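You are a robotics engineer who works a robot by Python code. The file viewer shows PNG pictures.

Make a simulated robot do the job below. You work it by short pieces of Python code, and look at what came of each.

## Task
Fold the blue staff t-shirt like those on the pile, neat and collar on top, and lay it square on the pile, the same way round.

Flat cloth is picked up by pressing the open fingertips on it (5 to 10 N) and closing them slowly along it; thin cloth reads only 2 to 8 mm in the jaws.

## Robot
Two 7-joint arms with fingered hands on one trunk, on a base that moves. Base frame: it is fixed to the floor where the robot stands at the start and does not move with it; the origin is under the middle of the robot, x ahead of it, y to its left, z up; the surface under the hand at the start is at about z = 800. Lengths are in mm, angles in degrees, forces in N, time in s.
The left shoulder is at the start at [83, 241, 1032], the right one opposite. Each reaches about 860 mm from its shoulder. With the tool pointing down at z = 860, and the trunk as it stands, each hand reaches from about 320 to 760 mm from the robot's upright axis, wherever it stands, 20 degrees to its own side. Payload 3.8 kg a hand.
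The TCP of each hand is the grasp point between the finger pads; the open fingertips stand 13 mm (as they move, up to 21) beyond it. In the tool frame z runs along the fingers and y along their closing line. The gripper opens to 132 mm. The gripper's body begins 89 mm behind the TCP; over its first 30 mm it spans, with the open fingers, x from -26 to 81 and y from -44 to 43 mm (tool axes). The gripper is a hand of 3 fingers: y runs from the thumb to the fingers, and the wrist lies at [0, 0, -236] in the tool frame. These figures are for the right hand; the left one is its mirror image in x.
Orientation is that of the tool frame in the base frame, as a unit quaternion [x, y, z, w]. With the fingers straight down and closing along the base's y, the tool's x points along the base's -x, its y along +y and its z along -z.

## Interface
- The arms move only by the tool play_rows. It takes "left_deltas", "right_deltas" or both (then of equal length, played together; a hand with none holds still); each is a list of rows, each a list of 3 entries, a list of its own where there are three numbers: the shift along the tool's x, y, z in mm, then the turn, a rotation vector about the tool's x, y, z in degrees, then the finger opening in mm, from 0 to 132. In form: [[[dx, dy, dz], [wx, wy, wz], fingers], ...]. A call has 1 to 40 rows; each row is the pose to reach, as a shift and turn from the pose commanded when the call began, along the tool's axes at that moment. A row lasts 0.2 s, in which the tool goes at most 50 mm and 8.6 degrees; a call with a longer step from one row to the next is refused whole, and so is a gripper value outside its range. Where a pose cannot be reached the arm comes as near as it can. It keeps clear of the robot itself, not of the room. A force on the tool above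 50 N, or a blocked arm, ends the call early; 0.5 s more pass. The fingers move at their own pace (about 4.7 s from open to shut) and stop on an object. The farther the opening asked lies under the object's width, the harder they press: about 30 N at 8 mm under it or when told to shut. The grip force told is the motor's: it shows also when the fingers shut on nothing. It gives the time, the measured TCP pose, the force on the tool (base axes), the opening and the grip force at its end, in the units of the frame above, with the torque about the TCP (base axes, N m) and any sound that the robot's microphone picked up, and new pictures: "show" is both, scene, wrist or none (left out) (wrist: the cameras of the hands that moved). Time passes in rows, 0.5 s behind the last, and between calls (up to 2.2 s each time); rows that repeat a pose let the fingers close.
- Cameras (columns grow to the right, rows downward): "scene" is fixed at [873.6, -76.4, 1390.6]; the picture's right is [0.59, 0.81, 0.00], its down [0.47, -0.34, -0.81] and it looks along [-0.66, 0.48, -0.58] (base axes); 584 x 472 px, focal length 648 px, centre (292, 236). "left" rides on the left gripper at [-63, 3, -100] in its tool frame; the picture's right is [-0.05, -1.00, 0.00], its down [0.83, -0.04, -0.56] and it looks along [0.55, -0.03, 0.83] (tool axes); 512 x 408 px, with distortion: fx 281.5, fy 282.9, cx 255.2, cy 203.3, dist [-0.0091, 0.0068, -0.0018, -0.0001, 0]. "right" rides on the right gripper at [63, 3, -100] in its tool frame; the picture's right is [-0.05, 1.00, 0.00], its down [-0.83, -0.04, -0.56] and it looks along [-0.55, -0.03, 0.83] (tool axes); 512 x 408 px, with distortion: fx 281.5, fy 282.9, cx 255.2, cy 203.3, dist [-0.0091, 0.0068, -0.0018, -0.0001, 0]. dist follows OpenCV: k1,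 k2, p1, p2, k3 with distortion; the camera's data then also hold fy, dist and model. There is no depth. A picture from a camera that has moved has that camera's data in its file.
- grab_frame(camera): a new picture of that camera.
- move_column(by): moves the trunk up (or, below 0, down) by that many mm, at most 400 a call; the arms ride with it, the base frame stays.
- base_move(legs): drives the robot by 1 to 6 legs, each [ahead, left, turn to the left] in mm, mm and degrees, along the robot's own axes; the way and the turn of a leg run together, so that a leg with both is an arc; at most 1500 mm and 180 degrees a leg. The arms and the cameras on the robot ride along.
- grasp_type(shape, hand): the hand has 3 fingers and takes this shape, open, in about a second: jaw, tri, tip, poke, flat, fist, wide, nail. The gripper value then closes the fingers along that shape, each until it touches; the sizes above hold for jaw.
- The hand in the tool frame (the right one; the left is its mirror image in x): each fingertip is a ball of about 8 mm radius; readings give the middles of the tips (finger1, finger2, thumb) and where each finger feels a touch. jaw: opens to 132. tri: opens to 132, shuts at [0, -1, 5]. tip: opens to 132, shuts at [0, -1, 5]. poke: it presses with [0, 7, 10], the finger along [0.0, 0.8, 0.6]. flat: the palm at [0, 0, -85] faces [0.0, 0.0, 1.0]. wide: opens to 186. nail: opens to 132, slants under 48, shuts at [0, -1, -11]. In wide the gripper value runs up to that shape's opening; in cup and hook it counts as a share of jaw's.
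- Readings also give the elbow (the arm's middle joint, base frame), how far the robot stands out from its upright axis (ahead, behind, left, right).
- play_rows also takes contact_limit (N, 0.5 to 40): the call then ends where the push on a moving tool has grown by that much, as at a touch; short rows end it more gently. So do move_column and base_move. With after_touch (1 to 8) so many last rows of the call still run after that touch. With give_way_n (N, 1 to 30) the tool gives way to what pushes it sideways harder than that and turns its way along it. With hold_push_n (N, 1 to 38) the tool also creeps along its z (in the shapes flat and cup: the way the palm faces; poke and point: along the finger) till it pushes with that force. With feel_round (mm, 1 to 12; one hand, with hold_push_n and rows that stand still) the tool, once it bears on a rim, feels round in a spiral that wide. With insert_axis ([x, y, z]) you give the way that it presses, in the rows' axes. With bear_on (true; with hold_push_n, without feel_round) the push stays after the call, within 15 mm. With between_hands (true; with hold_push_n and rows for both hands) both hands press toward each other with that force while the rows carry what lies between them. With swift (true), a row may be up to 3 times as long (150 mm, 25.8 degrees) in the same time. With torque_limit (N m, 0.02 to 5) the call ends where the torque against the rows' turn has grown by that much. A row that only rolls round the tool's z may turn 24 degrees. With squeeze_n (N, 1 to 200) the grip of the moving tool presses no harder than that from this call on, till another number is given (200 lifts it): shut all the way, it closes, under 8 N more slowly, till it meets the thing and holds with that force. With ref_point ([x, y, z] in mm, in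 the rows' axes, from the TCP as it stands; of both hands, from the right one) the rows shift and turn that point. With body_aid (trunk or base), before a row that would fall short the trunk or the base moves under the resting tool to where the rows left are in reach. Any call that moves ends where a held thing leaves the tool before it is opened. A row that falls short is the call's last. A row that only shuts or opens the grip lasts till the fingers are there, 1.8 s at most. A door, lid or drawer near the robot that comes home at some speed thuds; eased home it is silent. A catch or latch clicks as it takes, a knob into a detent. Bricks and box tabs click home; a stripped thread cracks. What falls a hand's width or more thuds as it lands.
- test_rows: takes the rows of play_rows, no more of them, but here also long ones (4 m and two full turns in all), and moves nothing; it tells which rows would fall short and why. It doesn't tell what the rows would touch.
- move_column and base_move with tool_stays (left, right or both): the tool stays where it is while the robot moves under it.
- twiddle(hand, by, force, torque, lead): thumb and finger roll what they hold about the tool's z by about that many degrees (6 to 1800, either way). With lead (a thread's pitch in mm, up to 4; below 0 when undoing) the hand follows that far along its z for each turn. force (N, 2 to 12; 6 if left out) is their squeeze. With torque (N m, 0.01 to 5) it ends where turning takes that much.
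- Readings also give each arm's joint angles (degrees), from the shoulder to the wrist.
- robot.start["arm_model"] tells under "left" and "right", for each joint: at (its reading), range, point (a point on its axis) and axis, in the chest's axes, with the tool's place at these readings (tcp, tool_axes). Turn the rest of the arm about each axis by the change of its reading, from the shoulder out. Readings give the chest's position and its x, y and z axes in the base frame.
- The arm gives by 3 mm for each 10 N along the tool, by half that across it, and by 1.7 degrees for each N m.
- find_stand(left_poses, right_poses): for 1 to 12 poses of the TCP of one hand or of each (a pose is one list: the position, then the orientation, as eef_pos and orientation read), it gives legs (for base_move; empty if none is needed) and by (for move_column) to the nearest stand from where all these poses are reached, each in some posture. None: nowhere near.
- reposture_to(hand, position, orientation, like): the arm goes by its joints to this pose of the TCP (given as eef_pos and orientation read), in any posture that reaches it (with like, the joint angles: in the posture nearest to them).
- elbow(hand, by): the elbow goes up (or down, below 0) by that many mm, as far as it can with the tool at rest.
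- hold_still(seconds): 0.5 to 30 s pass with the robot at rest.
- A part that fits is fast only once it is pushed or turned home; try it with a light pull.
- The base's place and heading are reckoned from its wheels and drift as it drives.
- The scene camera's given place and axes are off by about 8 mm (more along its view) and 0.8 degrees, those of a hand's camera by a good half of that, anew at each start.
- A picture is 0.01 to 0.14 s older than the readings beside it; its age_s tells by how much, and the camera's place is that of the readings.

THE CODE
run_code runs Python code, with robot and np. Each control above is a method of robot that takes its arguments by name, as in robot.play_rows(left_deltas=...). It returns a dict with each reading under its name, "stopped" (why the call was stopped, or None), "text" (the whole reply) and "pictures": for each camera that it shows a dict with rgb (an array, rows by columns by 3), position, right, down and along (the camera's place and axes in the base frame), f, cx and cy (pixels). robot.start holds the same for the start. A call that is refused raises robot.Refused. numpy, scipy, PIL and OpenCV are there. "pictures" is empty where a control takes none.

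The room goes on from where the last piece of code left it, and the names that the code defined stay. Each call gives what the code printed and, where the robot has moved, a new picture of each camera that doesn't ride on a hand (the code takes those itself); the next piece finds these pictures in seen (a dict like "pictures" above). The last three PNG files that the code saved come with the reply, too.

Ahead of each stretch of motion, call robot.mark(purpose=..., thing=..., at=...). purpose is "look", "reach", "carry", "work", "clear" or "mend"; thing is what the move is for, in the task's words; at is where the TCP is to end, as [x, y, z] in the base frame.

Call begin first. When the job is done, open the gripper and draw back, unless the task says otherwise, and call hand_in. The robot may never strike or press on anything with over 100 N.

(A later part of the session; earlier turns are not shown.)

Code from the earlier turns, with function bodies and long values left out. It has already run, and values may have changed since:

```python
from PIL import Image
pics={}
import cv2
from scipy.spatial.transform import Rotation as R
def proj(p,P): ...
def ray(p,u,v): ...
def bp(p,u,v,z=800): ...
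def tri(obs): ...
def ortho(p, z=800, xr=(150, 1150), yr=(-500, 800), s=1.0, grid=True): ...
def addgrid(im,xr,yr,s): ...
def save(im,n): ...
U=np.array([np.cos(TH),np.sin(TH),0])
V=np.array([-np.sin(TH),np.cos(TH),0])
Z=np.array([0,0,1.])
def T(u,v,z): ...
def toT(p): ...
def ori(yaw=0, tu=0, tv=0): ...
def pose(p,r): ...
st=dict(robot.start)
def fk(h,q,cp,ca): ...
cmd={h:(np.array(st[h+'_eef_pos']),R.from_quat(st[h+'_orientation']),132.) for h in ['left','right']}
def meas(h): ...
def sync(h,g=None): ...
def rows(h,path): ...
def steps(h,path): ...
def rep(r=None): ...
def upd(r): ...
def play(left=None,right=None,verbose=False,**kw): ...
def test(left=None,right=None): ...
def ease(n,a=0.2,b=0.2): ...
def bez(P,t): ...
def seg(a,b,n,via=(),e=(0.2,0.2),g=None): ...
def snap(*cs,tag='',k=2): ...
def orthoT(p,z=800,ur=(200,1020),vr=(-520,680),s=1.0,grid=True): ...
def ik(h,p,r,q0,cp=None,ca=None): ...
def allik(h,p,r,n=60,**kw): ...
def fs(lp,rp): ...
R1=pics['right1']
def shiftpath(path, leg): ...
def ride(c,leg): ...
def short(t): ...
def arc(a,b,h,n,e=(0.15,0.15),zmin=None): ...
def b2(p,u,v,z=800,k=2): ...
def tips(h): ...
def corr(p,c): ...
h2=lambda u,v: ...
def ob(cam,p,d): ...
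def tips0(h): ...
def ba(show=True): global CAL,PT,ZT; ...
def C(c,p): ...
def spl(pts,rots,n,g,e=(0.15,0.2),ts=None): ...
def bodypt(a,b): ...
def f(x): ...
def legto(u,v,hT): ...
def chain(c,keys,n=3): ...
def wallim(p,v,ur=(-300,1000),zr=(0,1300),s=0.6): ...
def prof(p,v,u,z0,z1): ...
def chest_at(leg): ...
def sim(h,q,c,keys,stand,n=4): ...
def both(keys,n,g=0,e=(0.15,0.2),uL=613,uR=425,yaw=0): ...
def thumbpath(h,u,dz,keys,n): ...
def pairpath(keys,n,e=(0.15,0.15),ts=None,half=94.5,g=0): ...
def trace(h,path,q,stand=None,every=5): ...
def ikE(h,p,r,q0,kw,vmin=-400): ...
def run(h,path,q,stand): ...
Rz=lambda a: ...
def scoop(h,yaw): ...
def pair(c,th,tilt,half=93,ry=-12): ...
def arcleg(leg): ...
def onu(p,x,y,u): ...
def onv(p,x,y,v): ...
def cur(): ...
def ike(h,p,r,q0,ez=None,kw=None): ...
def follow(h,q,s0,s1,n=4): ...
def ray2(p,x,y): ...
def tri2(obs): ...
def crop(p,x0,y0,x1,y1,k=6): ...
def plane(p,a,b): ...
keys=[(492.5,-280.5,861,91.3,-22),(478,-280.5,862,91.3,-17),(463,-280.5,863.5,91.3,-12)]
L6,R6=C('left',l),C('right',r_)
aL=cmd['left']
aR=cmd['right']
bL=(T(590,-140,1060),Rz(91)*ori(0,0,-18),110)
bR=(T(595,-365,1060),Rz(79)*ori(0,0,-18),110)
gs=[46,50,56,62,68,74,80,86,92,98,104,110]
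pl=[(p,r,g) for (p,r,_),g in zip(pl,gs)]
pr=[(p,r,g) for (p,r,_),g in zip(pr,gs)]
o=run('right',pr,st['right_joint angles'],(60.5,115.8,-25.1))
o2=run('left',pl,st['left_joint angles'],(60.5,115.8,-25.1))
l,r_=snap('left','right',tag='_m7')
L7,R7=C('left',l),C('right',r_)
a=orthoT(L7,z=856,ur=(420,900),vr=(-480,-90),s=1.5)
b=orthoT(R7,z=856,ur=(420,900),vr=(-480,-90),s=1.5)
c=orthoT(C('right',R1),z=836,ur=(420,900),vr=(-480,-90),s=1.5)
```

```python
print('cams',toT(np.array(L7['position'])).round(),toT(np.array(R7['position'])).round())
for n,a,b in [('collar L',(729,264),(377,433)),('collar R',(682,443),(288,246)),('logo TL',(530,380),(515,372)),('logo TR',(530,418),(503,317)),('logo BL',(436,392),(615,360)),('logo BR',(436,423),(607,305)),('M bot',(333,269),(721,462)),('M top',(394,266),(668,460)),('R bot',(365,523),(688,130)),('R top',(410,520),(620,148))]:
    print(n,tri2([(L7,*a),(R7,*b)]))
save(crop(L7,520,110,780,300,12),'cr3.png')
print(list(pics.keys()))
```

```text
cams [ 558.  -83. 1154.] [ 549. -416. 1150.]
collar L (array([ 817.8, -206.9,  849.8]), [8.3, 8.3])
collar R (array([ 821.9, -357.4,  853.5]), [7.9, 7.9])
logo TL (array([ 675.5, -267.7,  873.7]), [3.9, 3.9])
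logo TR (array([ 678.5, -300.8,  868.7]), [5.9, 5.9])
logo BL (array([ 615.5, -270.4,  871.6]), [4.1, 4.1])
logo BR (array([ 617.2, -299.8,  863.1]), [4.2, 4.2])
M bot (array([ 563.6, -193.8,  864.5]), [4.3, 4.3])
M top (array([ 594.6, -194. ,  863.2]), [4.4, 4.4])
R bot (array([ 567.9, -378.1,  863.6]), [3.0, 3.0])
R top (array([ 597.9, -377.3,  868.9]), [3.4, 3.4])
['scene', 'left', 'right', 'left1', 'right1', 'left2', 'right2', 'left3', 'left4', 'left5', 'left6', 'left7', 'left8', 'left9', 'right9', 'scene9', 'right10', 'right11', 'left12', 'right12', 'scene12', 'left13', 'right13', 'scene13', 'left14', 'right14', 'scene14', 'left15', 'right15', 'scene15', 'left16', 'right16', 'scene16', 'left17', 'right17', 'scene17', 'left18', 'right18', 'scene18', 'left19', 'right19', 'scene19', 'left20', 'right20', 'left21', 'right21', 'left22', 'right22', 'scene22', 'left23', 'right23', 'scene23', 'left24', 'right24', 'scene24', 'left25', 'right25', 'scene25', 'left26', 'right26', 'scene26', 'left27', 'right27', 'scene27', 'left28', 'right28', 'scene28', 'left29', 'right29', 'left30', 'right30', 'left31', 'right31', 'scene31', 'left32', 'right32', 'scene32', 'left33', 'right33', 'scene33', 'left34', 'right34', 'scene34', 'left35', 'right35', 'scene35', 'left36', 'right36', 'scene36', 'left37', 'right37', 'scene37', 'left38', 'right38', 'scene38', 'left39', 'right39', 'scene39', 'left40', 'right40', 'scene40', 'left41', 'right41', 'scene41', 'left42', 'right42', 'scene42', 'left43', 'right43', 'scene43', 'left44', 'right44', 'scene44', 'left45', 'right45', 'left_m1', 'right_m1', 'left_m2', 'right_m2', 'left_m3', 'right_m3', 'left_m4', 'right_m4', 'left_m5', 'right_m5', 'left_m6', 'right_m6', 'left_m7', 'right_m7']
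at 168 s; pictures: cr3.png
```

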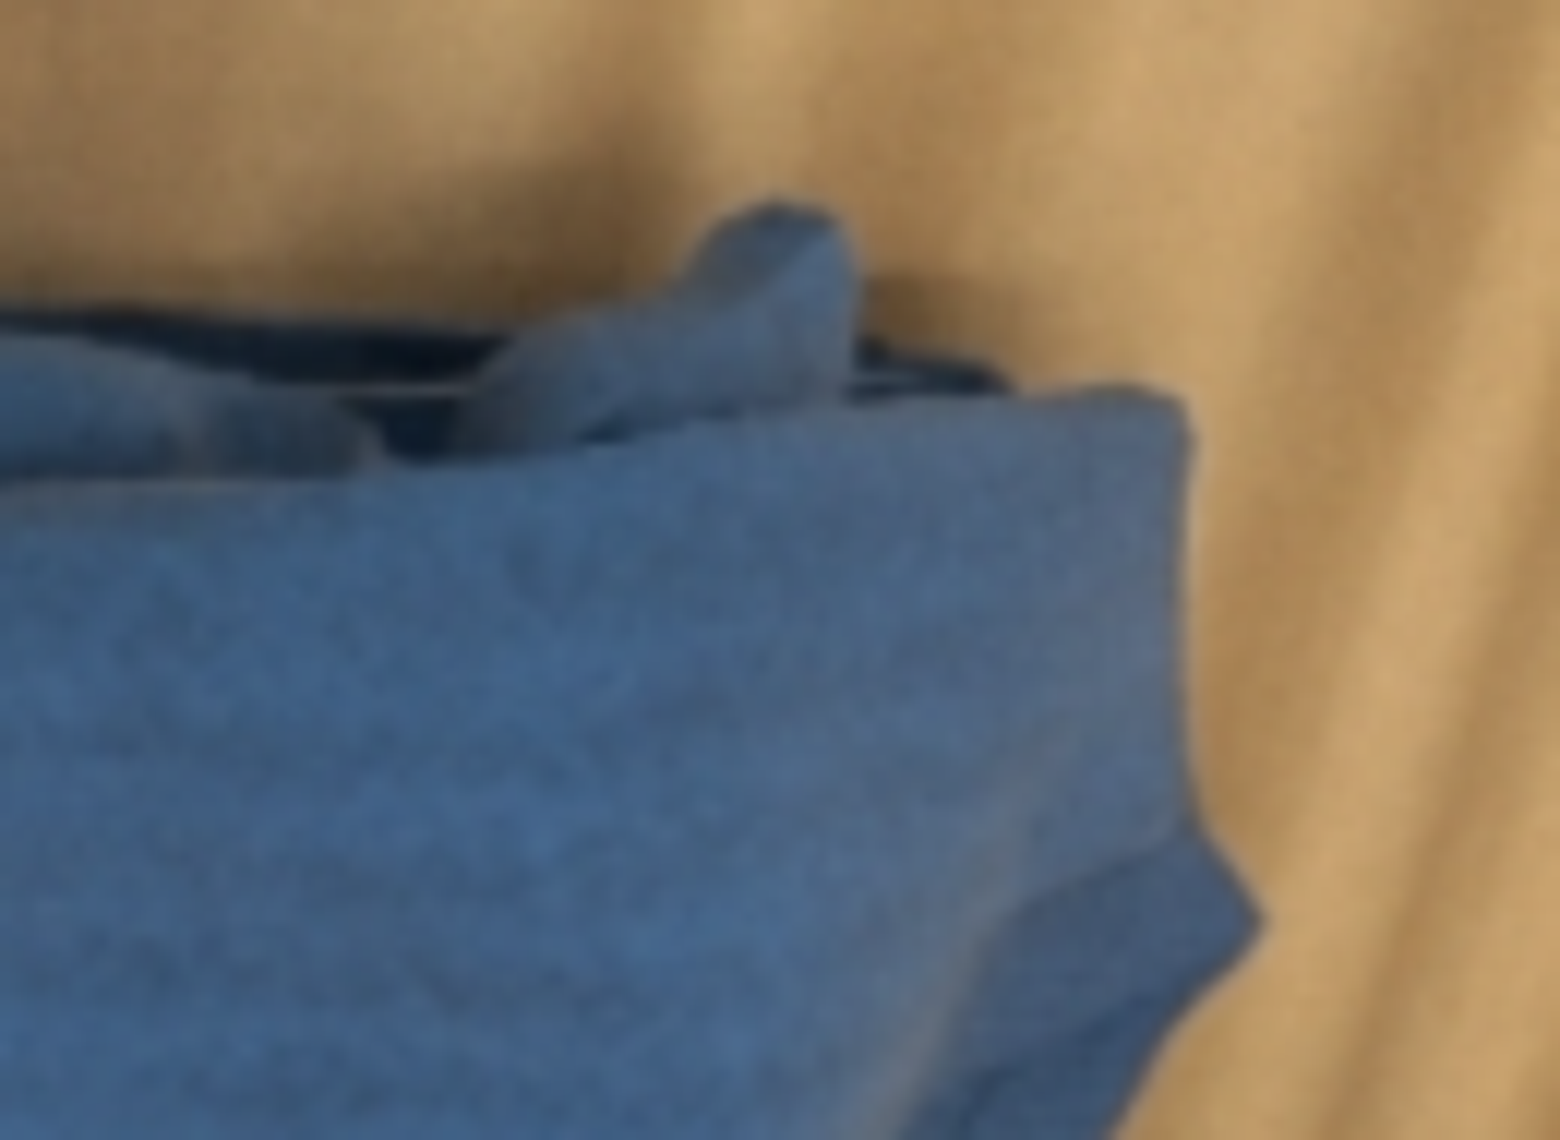

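```python
def up(k,s=1): 
    im=Image.fromarray(pics[k]['rgb']); return np.array(im.resize((584,472),Image.LANCZOS))
save(np.vstack([np.hstack([up(k) for k in ('scene38','scene39','scene40')]),np.hstack([up(k) for k in ('scene41','scene42','scene43')])]),'old1.png')
save(np.vstack([np.hstack([up(k) for k in ('left43','left44','left45')]),np.hstack([up(k) for k in ('right43','right44','right45')])]),'old2.png')
```

```text
at 168 s; pictures: old1.png, old2.png
```

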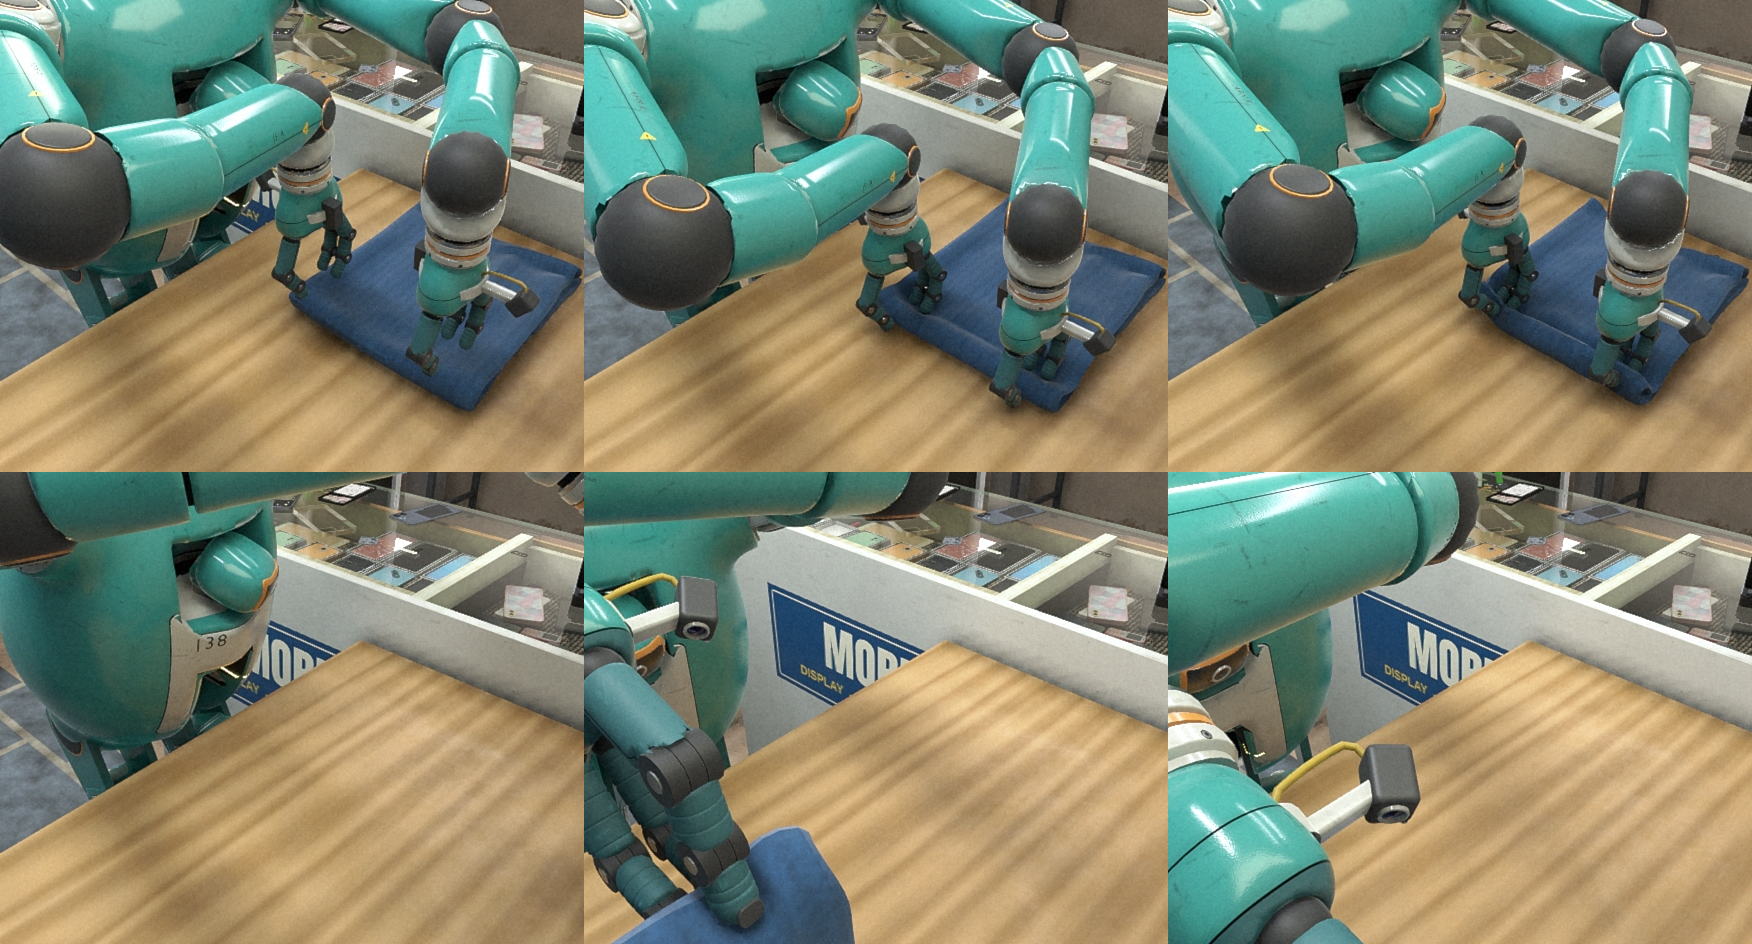

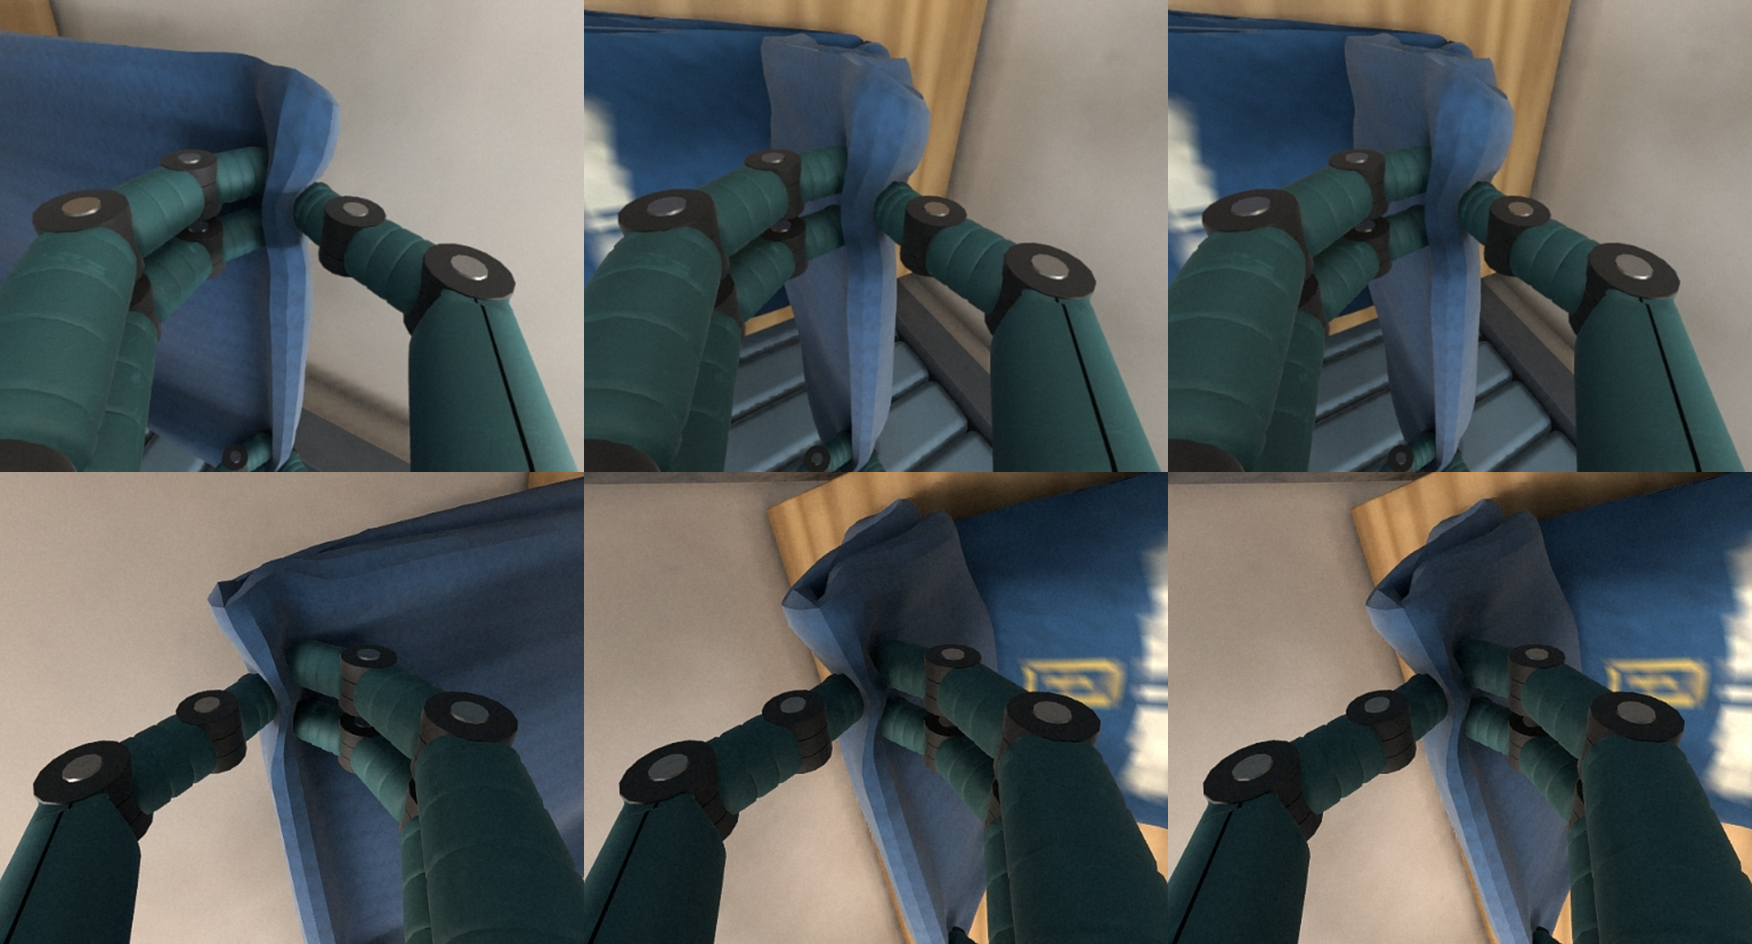

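```python
save(np.vstack([np.hstack([up(k) for k in ('scene35','scene36','scene37')]),np.hstack([up(k) for k in ('left36','left37','right37')])]),'old3.png')
save(np.hstack([orthoT(C('scene',pics['scene37']),z=818,ur=(300,850),vr=(50,600),s=1.5),orthoT(C('scene',pics['scene36']),z=818,ur=(300,850),vr=(50,600),s=1.5)]),'old4.png')
```

```text
at 168 s; pictures: old3.png, old4.png
```

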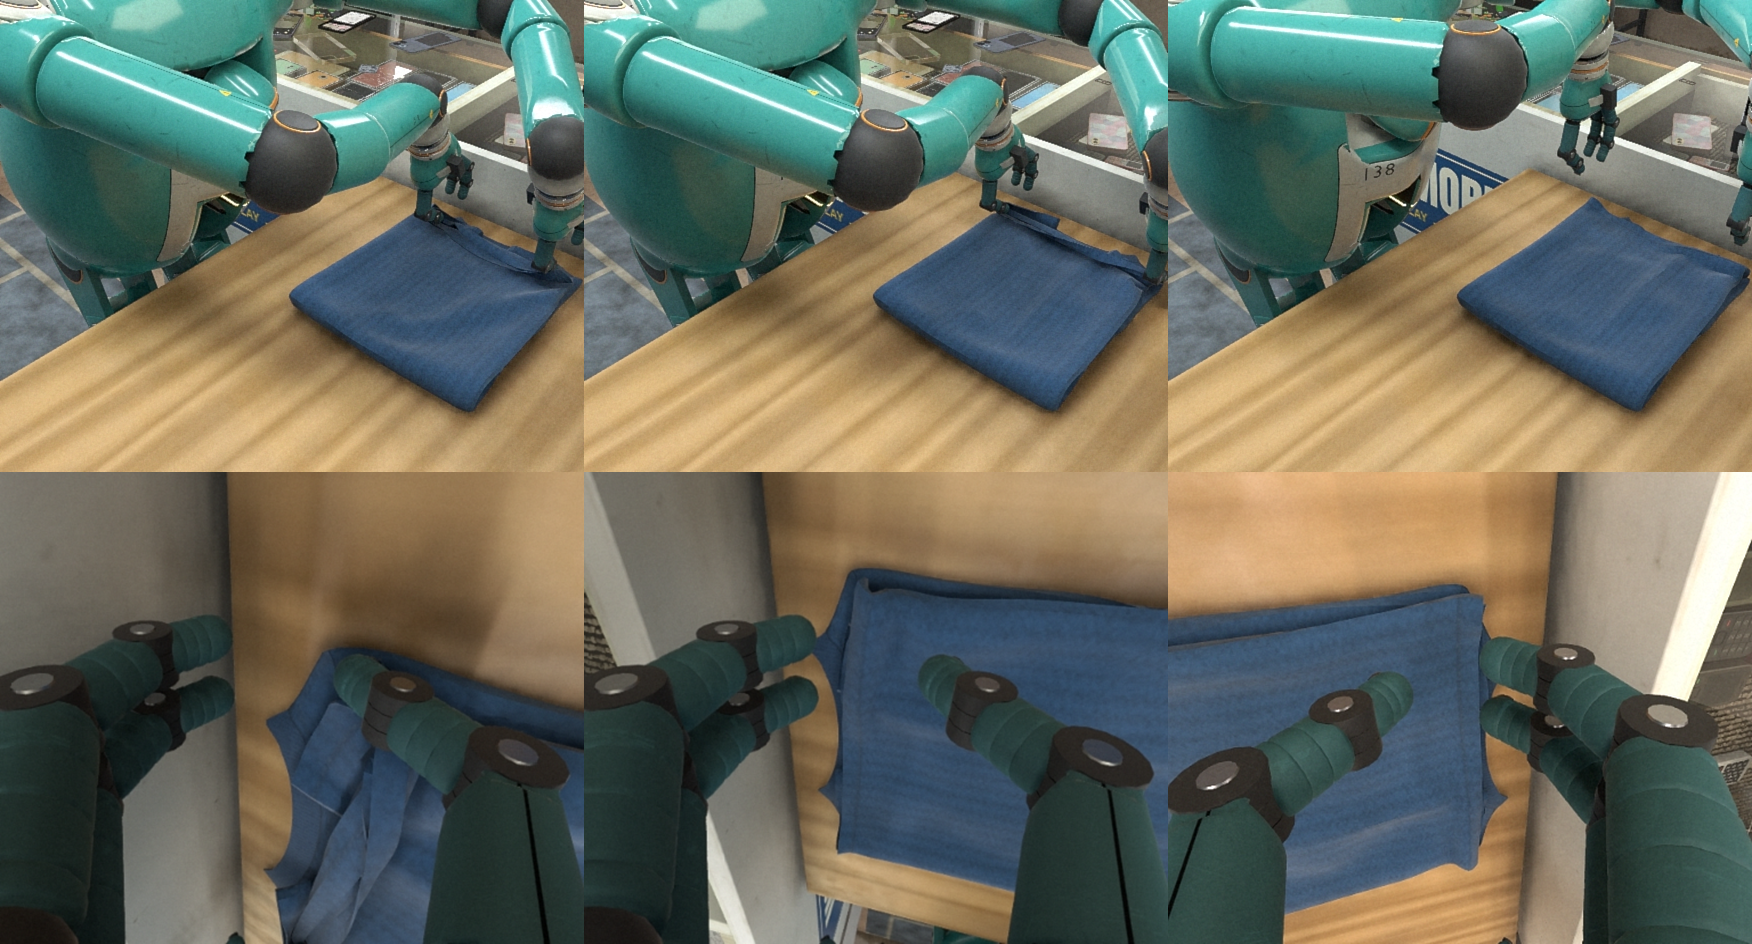

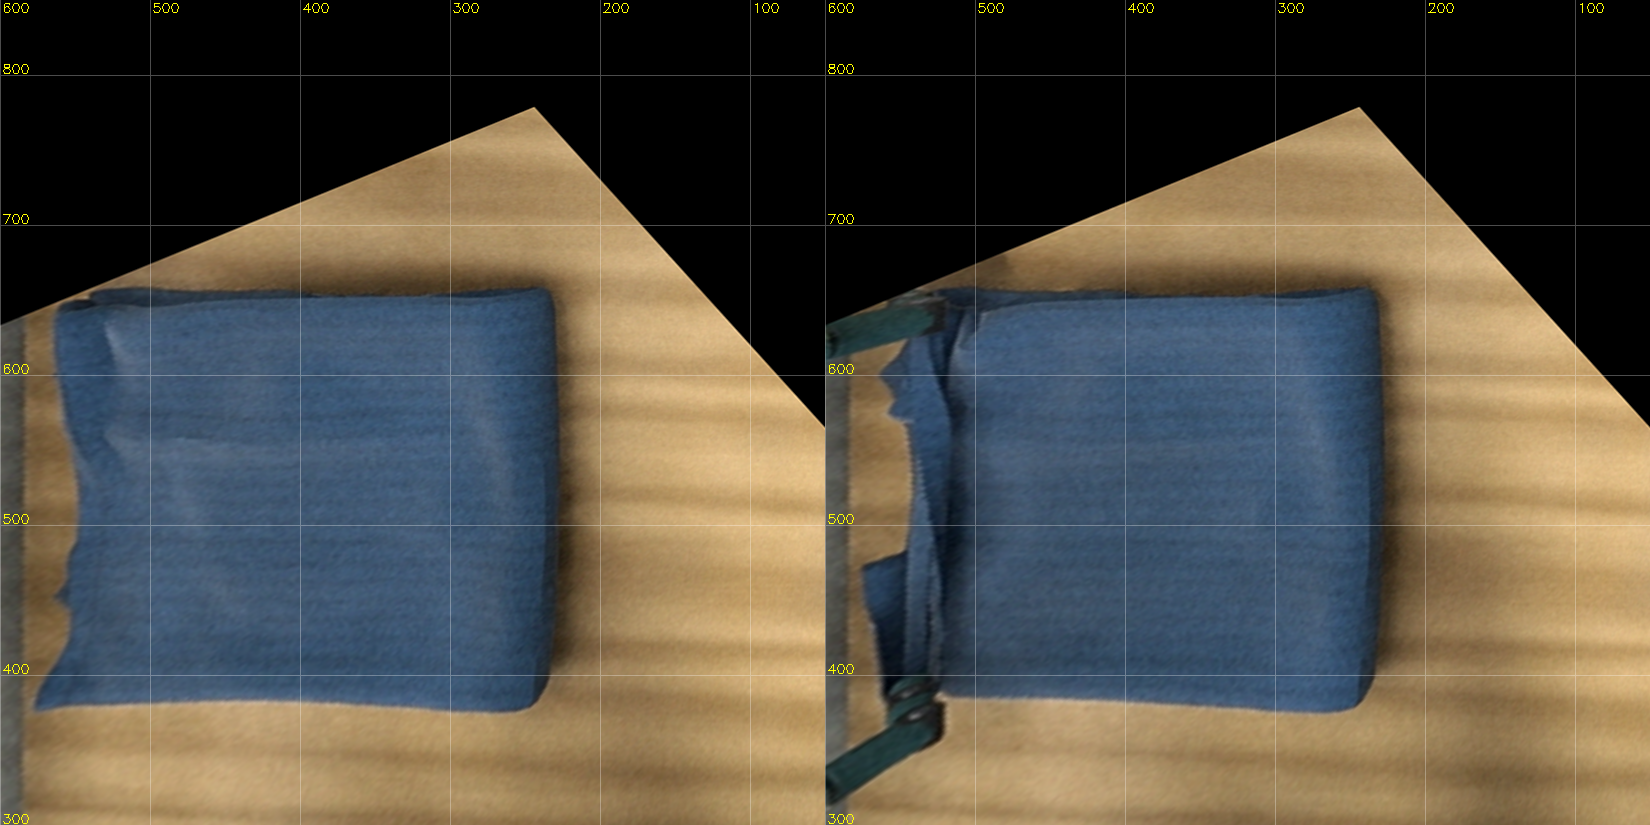

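```python
aL=cmd['left']
w=R.from_rotvec(-U*np.radians(30))
rL=w*Rz(90)*ori(0,0,0); print(toT(rL.apply([0,0,1])).round(2))
bL=(T(690,-45,880),rL,132)
pl=seg(aL,bL,11,via=[T(650,-30,1030)],e=(0.25,0.3))
o2=run('left',pl,st['left_joint angles'],(60.5,115.8,-25.1)); print(o2[-1][0].round(),max(x[1] for x in o2),o2[-1][2].round())
t=test(left=pl)
```

```text
[ 0.   -0.5  -0.87]
[ 80.  48. -55.  73. -90.  66.  60.] 0.0015683992884265936 [ 530.  325. 1081.]
L steps (np.float64(32.7), np.float64(4.4))
every row is in reach
left fingertips at the last pose, as now bent (base frame): [[622.0, 86.0, 869.0], [626.0, 66.0, 881.0], [749.0, 101.0, 876.0]]
at 168 s; pictures: scene
```

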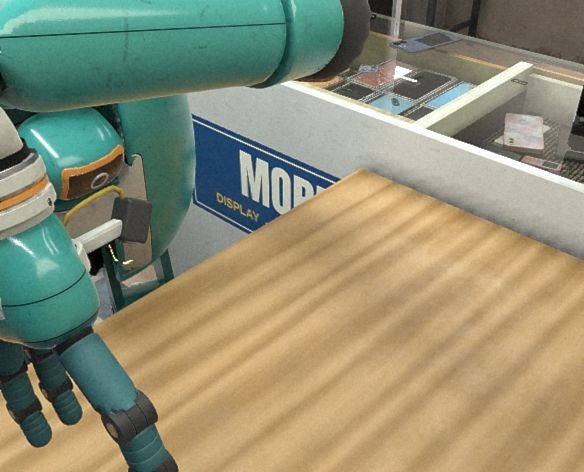

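```python
robot.mark(purpose='look',thing='blue staff t-shirt on the pile',at=[float(x) for x in pl[-1][0]])
play(left=pl)
l,=snap('left',tag='_m8'); L8=C('left',l)
save(crop(L8,330,180,800,480,7),'cr4.png')
```

```text
stopped: None clock 170.6
left T [689.6 -44.6 879.4] zdir [-0.   -0.5  -0.86] ydir [-1.  0.  0.] F [-1.0, -0.5, 1.2] w 131.7 g 0.0 q [79.7, 48.5, -54.3, 72.7, -90.2, 65.5, 60.0]
right T [ 594.4 -364.4 1060. ] zdir [ 0.3  -0.06 -0.95] ydir [-0.93  0.18 -0.31] F [0.3, -0.3, 0.0] w 108.4 g 0.1 q [111.8, 51.7, -76.4, 57.8, 94.6, -81.6, -163.1]
at 171 s; pictures: scene, left_m8.png, cr4.png
```

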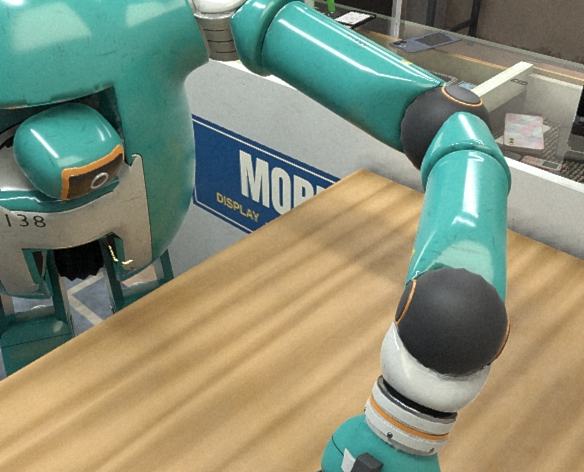

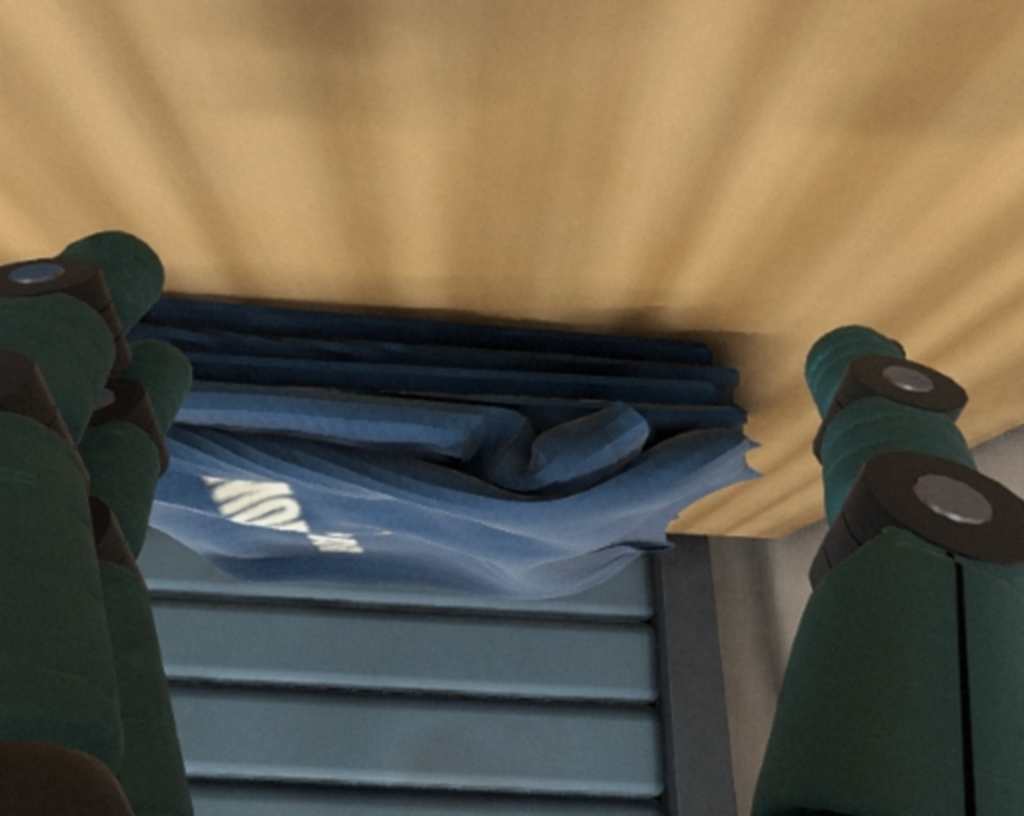

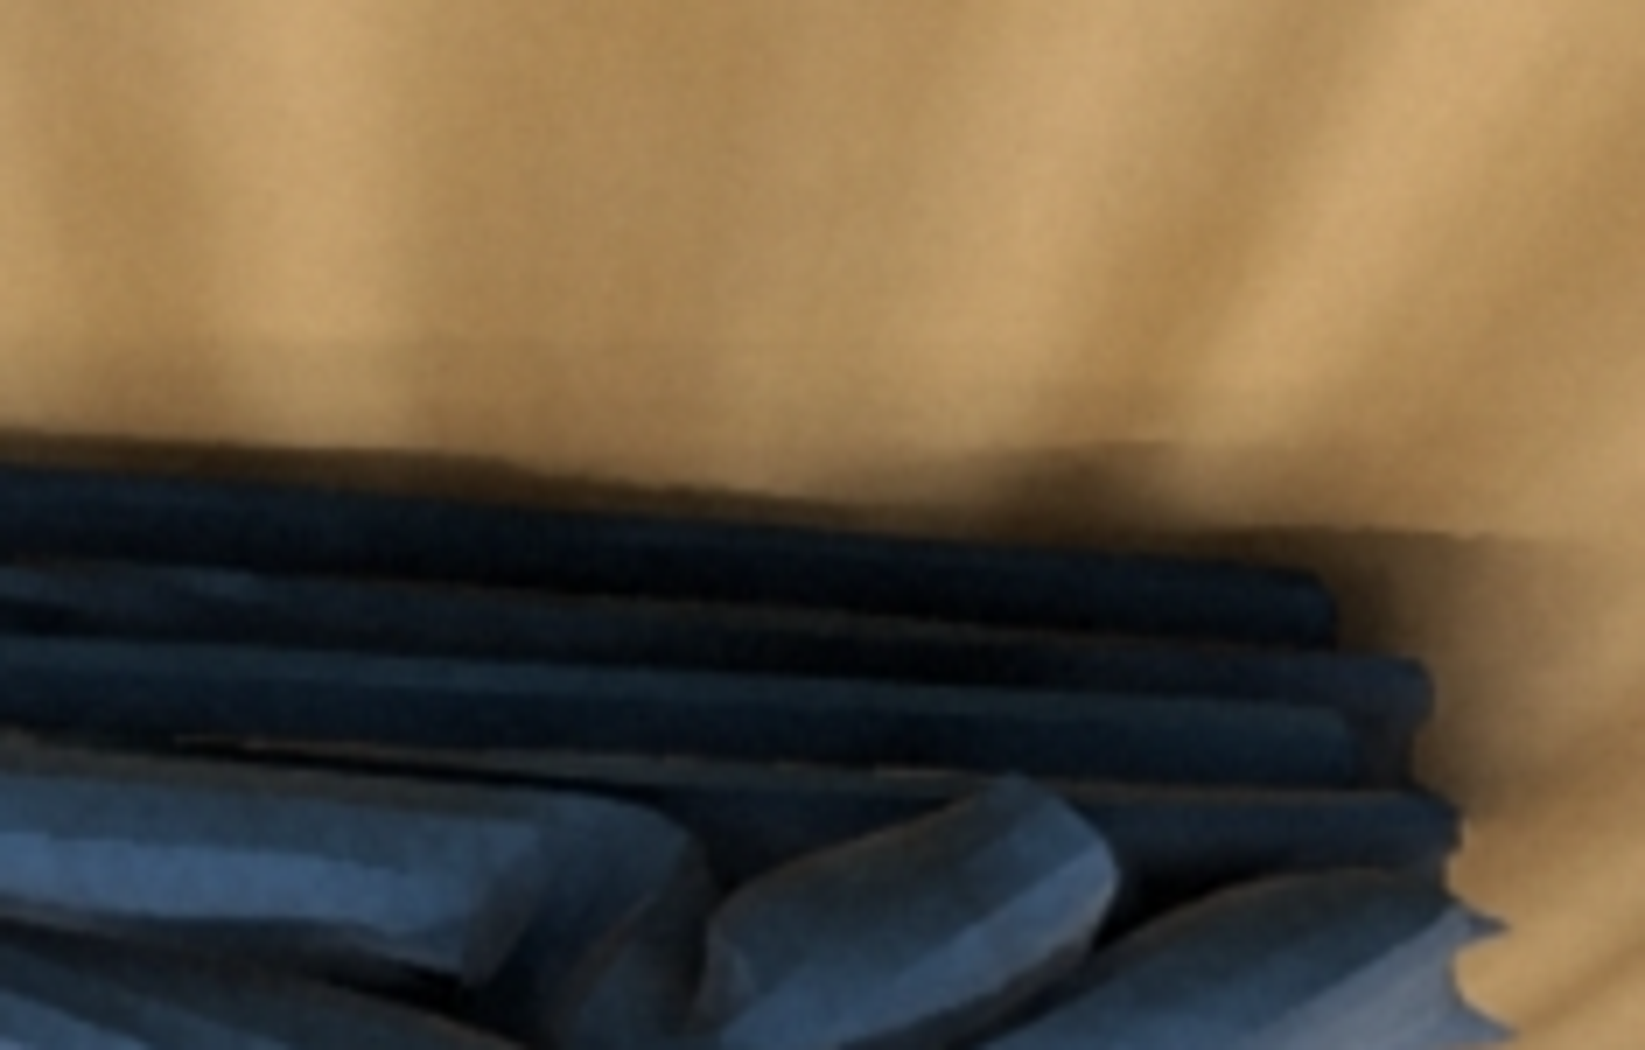

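```python
def sideT(p,v=-155,ur=(460,860),zr=(780,930),s=4):
    us=np.arange(ur[0],ur[1],1/s); zs=np.arange(zr[1],zr[0],-1/s)
    A,B=np.meshgrid(us,zs)
    uv=proj(p,A[...,None]*U+v*V+B[...,None]*Z).astype(np.float32)
    im=cv2.remap(p['rgb'],uv[...,0],uv[...,1],cv2.INTER_CUBIC)
    im=(255*(im/255.)**0.7).astype(np.uint8).copy()
    for u in range(500,ur[1],50): x=int((u-ur[0])*s); cv2.line(im,(x,0),(x,12),(255,255,0),1); cv2.putText(im,str(u),(x+2,24),0,0.5,(255,255,0))
    for z in range(800,zr[1],20): y=int((zr[1]-z)*s); cv2.line(im,(0,y),(im.shape[1],y),(160,160,90),1); cv2.putText(im,str(z),(2,y-2),0,0.5,(255,255,0))
    return im
save(sideT(L8),'side1.png')
for n,a,b in [('tab',(652,146),(622,402)),('shoulder L',(716,177),(742,428)),('collar L',(729,264),(761,477)),('collar R',(682,443),(676,547)),('M bot',(333,269),(203,478)),('M top',(394,266),(290,484)),('step',(582,184),(527,420))]:
    print(n,tri2([(L7,*a),(L8,*b)]))
```

```text
tab (array([ 745.2, -135.6,  846.4]), [5.8, 5.8])
shoulder L (array([ 797.8, -153.4,  846. ]), [3.6, 3.6])
collar L (array([ 830.5, -210.5,  845.9]), [1.4, 1.4])
collar R (array([ 835.9, -365.8,  849.4]), [0.3, 0.3])
M bot (array([ 566.1, -193.4,  862.5]), [2.2, 2.2])
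M top (array([ 600.4, -195.4,  861.8]), [1.2, 1.2])
step (array([ 708.5, -156.9,  844.4]), [3.0, 3.0])
at 171 s; pictures: side1.png
```

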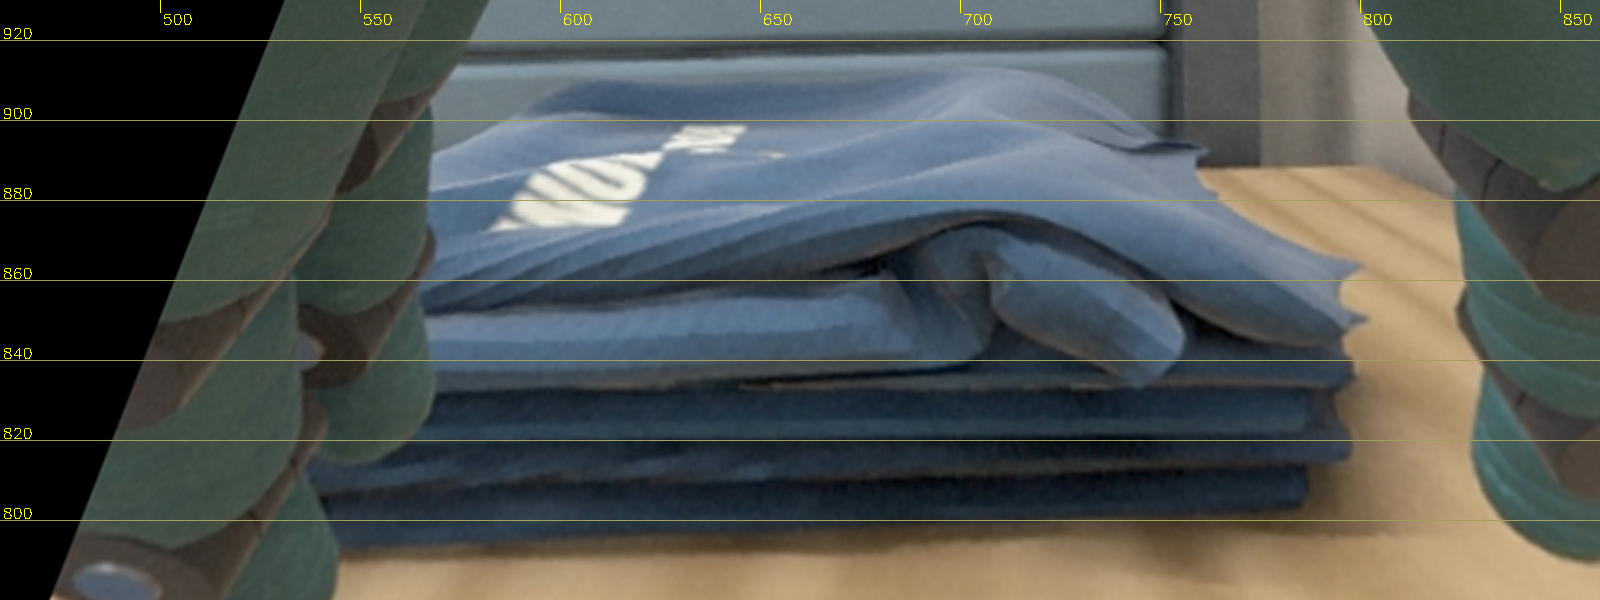

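```python
def tcp_of(h,p):
    Cb=np.array([p['right'],p['down'],p['along']]).T
    Ct=np.array([[-0.05,-1,0],[0.83,-0.04,-0.56],[0.55,-0.03,0.83]]).T if h=='left' else np.array([[-0.05,1,0],[-0.83,-0.04,-0.56],[-0.55,-0.03,0.83]]).T
    Rm=R.from_matrix(Cb@np.linalg.inv(Ct)); off=np.array([-63 if h=='left' else 63,3,-100])
    return np.array(p['position'])-Rm.apply(off),Rm
for k in (38,39,40,41,42,43,44,45):
    for h in ('left','right'):
        p,r=tcp_of(h,pics[f'{h}{k}']); print(k,h,toT(p).round(),'z',toT(r.apply([0,0,1])).round(2),'y',toT(r.apply([0,1,0])).round(2))
for z in (842,850,856):
    print(z,'crease L',b2(L6,565,205,z),b2(L6,535,350,z),b2(L6,510,560,z),'R',b2(R6,400,235,z),b2(R6,462,370,z),b2(R6,540,570,z))
for z in (832,838):
    print(z,'pile L',b2(L6,508,410,z),b2(L6,487,620,z),'R',b2(R6,440,175,z),b2(R6,500,360,z),b2(R6,560,560,z))
save(np.vstack([np.hstack([up(k) for k in ('left38','left39','left40')]),np.hstack([up(k) for k in ('right38','right39','right40')])]),'old5.png')
```

```text
38 left [612. 247. 871.] z [ 0.    0.13 -0.99] y [-0.    0.99  0.13]
38 right [422. 246. 873.] z [ 0.    0.13 -0.99] y [-0.    0.99  0.13]
39 left [614. 252. 817.] z [ 0.    0.13 -0.99] y [0.   0.99 0.13]
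39 right [427. 250. 816.] z [ 0.03  0.12 -0.99] y [0.21 0.97 0.12]
40 left [614. 268. 818.] z [-0.    0.06 -1.  ] y [-0.    1.    0.06]
40 right [430. 266. 817.] z [ 0.01  0.07 -1.  ] y [0.21 0.98 0.07]
41 left [ 745.  383. 1186.] z [ 0.73  0.43 -0.53] y [-0.46 -0.27 -0.85]
41 right [ 837.  222. 1187.] z [ 0.8   0.25 -0.54] y [-0.51 -0.18 -0.84]
42 left [ 687. -160. 1186.] z [ 0.84  0.01 -0.54] y [-0.54 -0.01 -0.84]
42 right [ 688. -346. 1187.] z [ 0.83 -0.17 -0.53] y [-0.52  0.1  -0.85]
43 left [ 802. -191. 1177.] z [ 0.91  0.01 -0.43] y [-0.42 -0.01 -0.91]
43 right [ 804. -374. 1178.] z [ 0.89 -0.18 -0.42] y [-0.42  0.08 -0.91]
44 left [ 684. -191. 1031.] z [ 0.54  0.01 -0.84] y [-0.84 -0.01 -0.54]
44 right [ 686. -374. 1032.] z [ 0.53 -0.11 -0.84] y [-0.82  0.16 -0.55]
45 left [ 684. -191. 1031.] z [ 0.54  0.01 -0.84] y [-0.84 -0.01 -0.54]
45 right [ 686. -374. 1032.] z [ 0.53 -0.11 -0.84] y [-0.82  0.16 -0.55]
842 crease L [ 479.  -162.9  842. ] [ 476.1 -198.2  842. ] [ 476.1 -276.3  842. ] R [ 484.1 -401.2  842. ] [ 479.8 -367.1  842. ] [ 475.1 -296.   842. ]
850 crease L [ 476.3 -160.8  850. ] [ 473.6 -193.7  850. ] [ 473.5 -266.5  850. ] R [ 480.3 -402.9  850. ] [ 476.2 -371.3  850. ] [ 471.9 -305.1  850. ]
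856 crease L [ 474.2 -159.2  856. ] [ 471.7 -190.3  856. ] [ 471.6 -259.2  856. ] R [ 477.3 -404.3  856. ] [ 473.5 -374.4  856. ] [ 469.4 -312.   856. ]
832 pile L [ 473.3 -223.2  832. ] [ 472.8 -322.   832. ] R [ 475.3 -409.7  832. ] [ 473.2 -363.5  832. ] [ 471.5 -289.3  832. ]
838 pile L [ 471.7 -218.9  838. ] [ 471.2 -313.1  838. ] R [ 473.  -410.5  838. ] [ 471.  -366.6  838. ] [ 469.4 -295.9  838. ]
at 171 s; pictures: old5.png
```

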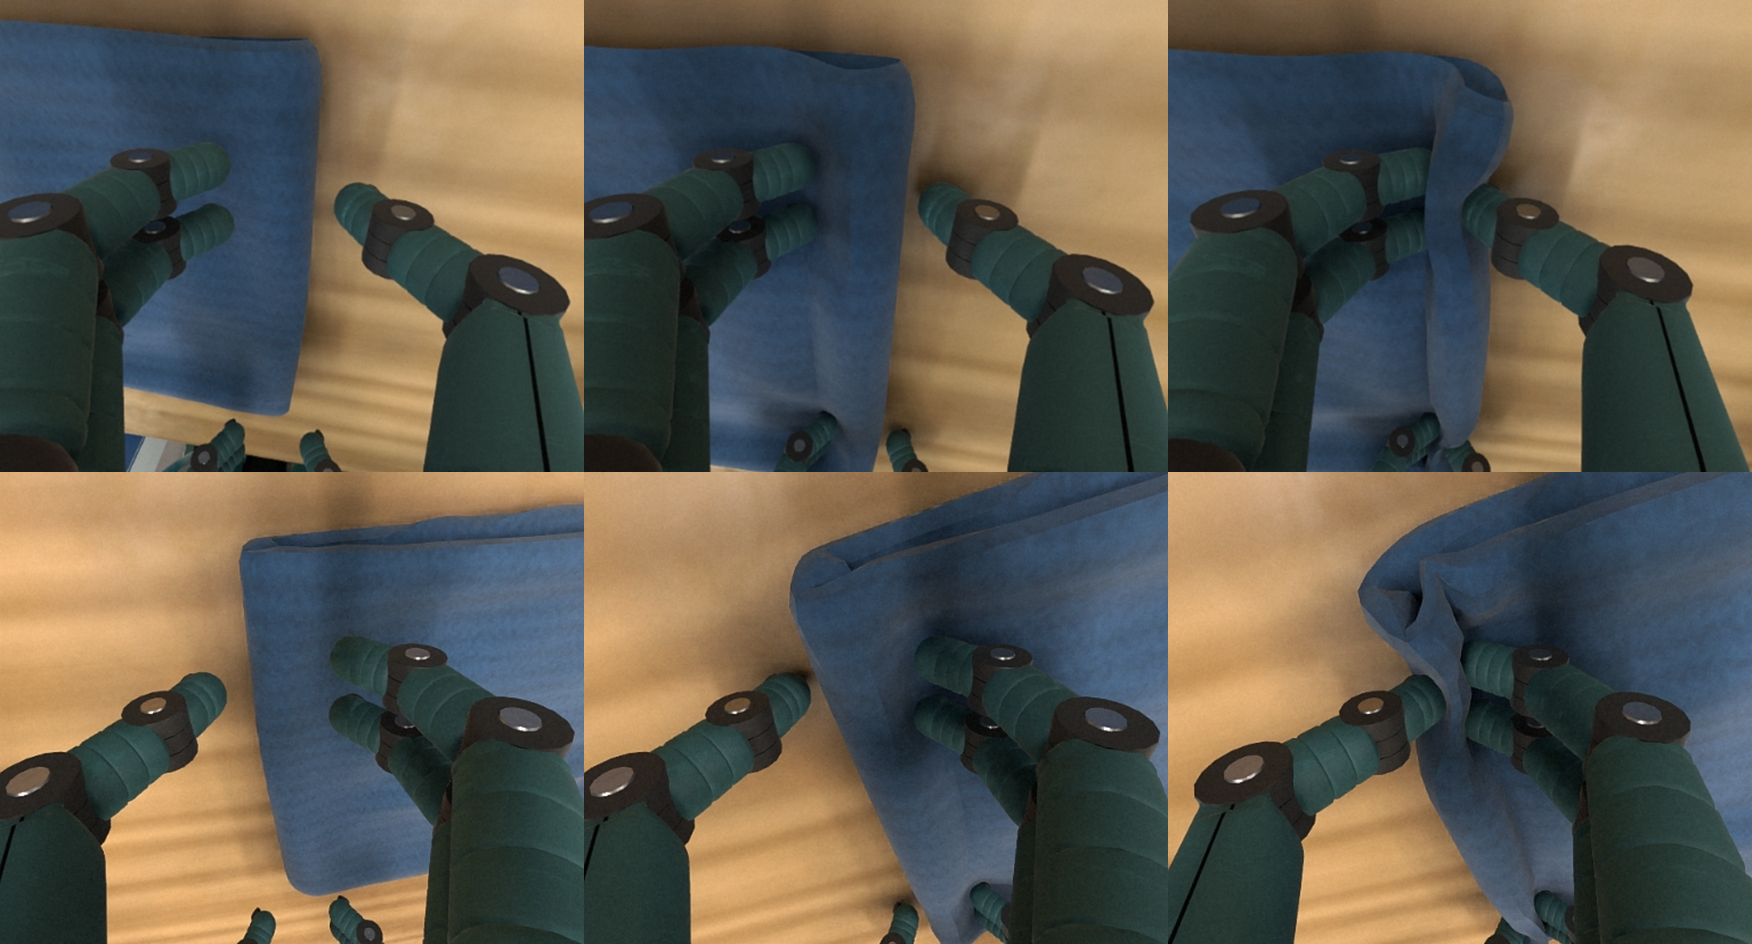

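```python
import itertools,time
S0=(60.5,115.8,-25.1)
up_keys=[(493,-281,861,91,-22),(550,-281,945,91,-30),(645,-281,1050,91,-48),(740,-281,1135,91,-63),(790,-281,1175,91,-70)]
pl,pr=pairpath(up_keys,10,half=92.5,e=(0.01,0.01))
qR0=[89.5,69.3,-81.7,94.6,78.0,-55.9,-143.6]; qL0=[97.1,10.0,-72.1,72.7,-123.3,95.7,107.4]
for s in [S0,(66,80,-25),(66,56,-25),(75,80,-20),(75,100,-20),(75,60,-18),(75,115,-25),(75,90,-15)]:
    oR=run('right',pr,qR0,s); oL=run('left',pl,qL0,s)
    print(s,'errR',[round(x[1]) for x in oR],'errL',[round(x[1]) for x in oL],'elb',[round(x[2][1]) for x in oR[:6]])
    print('    ',oR[-1][0].round(),oL[-1][0].round())
print([ (toT(p).round()) for p,r,g in pr])
```

```text
(60.5, 115.8, -25.1) errR [0, 0, 0, 0, 0, 0, 0, 0, 0, 0] errL [0, 0, 0, 0, 0, 0, 0, 0, 0, 0] elb [-422, -418, -413, -407, -396, -381]
     [ 110.   38.  -70.   39.   71.  -31. -159.] [ 121.   10.  -82.   28. -143.   73.   78.]
(66, 80, -25) errR [0, 0, 0, 0, 0, 0, 0, 0, 0, 0] errL [0, 0, 0, 0, 0, 0, 0, 0, 0, 0] elb [-456, -452, -447, -440, -430, -415]
     [ 110.   40.  -72.   50.   60.  -34. -144.] [ 119.   23.  -82.   52. -145.   82.   84.]
(66, 56, -25) errR [0, 0, 0, 0, 0, 0, 0, 0, 0, 0] errL [0, 0, 0, 0, 0, 0, 0, 0, 0, 0] elb [-476, -472, -467, -460, -449, -434]
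     [ 110.   40.  -72.   53.   55.  -36. -138.] [ 118.   28.  -81.   61. -145.   85.   86.]
(75, 80, -20) errR [0, 0, 0, 0, 0, 0, 0, 0, 0, 0] errL [0, 0, 0, 0, 0, 0, 0, 0, 0, 0] elb [-467, -464, -460, -454, -446, -434]
     [ 107.   52.  -72.   63.   53.  -38. -135.] [ 122.   14.  -82.   43. -143.   78.   82.]
(75, 100, -20) errR [0, 0, 0, 0, 0, 0, 0, 0, 0, 0] errL [0, 0, 0, 0, 0, 0, 0, 0, 0, 0] elb [-449, -446, -442, -437, -429, -417]
     [ 106.   53.  -72.   61.   57.  -36. -139.] [ 123.    6.  -82.   29. -142.   73.   78.]
(75, 60, -18) errR [0, 0, 0, 0, 0, 0, 0, 0, 0, 0] errL [0, 0, 0, 0, 0, 0, 0, 0, 0, 0] elb [-487, -484, -480, -474, -466, -454]
     [ 106.   55.  -71.   69.   49.  -41. -129.] [ 121.   16.  -81.   48. -144.   79.   83.]
(75, 115, -25) errR [0, 0, 0, 0, 0, 0, 0, 0, 0, 0] errL [0, 0, 0, 0, 0, 0, 0, 0, 0, 0] elb [-428, -424, -420, -414, -404, -390]
     [ 109.   43.  -71.   48.   66.  -32. -151.] [ 121.   13.  -83.   37. -143.   78.   81.]
(75, 90, -15) errR [0, 0, 0, 0, 0, 0, 0, 0, 0, 0] errL [0, 0, 0, 0, 0, 0, 0, 0, 0, 3] elb [-463, -460, -457, -453, -446, -436]
     [ 104.   61.  -71.   70.   52.  -39. -132.] [ 125.   -6.  -81.   11. -139.   64.   72.]
[array([ 514., -373.,  892.]), array([ 538., -373.,  926.]), array([ 568., -373.,  965.]), array([ 605., -373., 1007.]), array([ 647., -373., 1050.]), array([ 688., -373., 1089.]), array([ 726., -373., 1122.]), array([ 755., -373., 1146.]), array([ 775., -373., 1162.]), array([ 792., -373., 1175.])]
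at 171 s; pictures: none, as the robot has not moved
```

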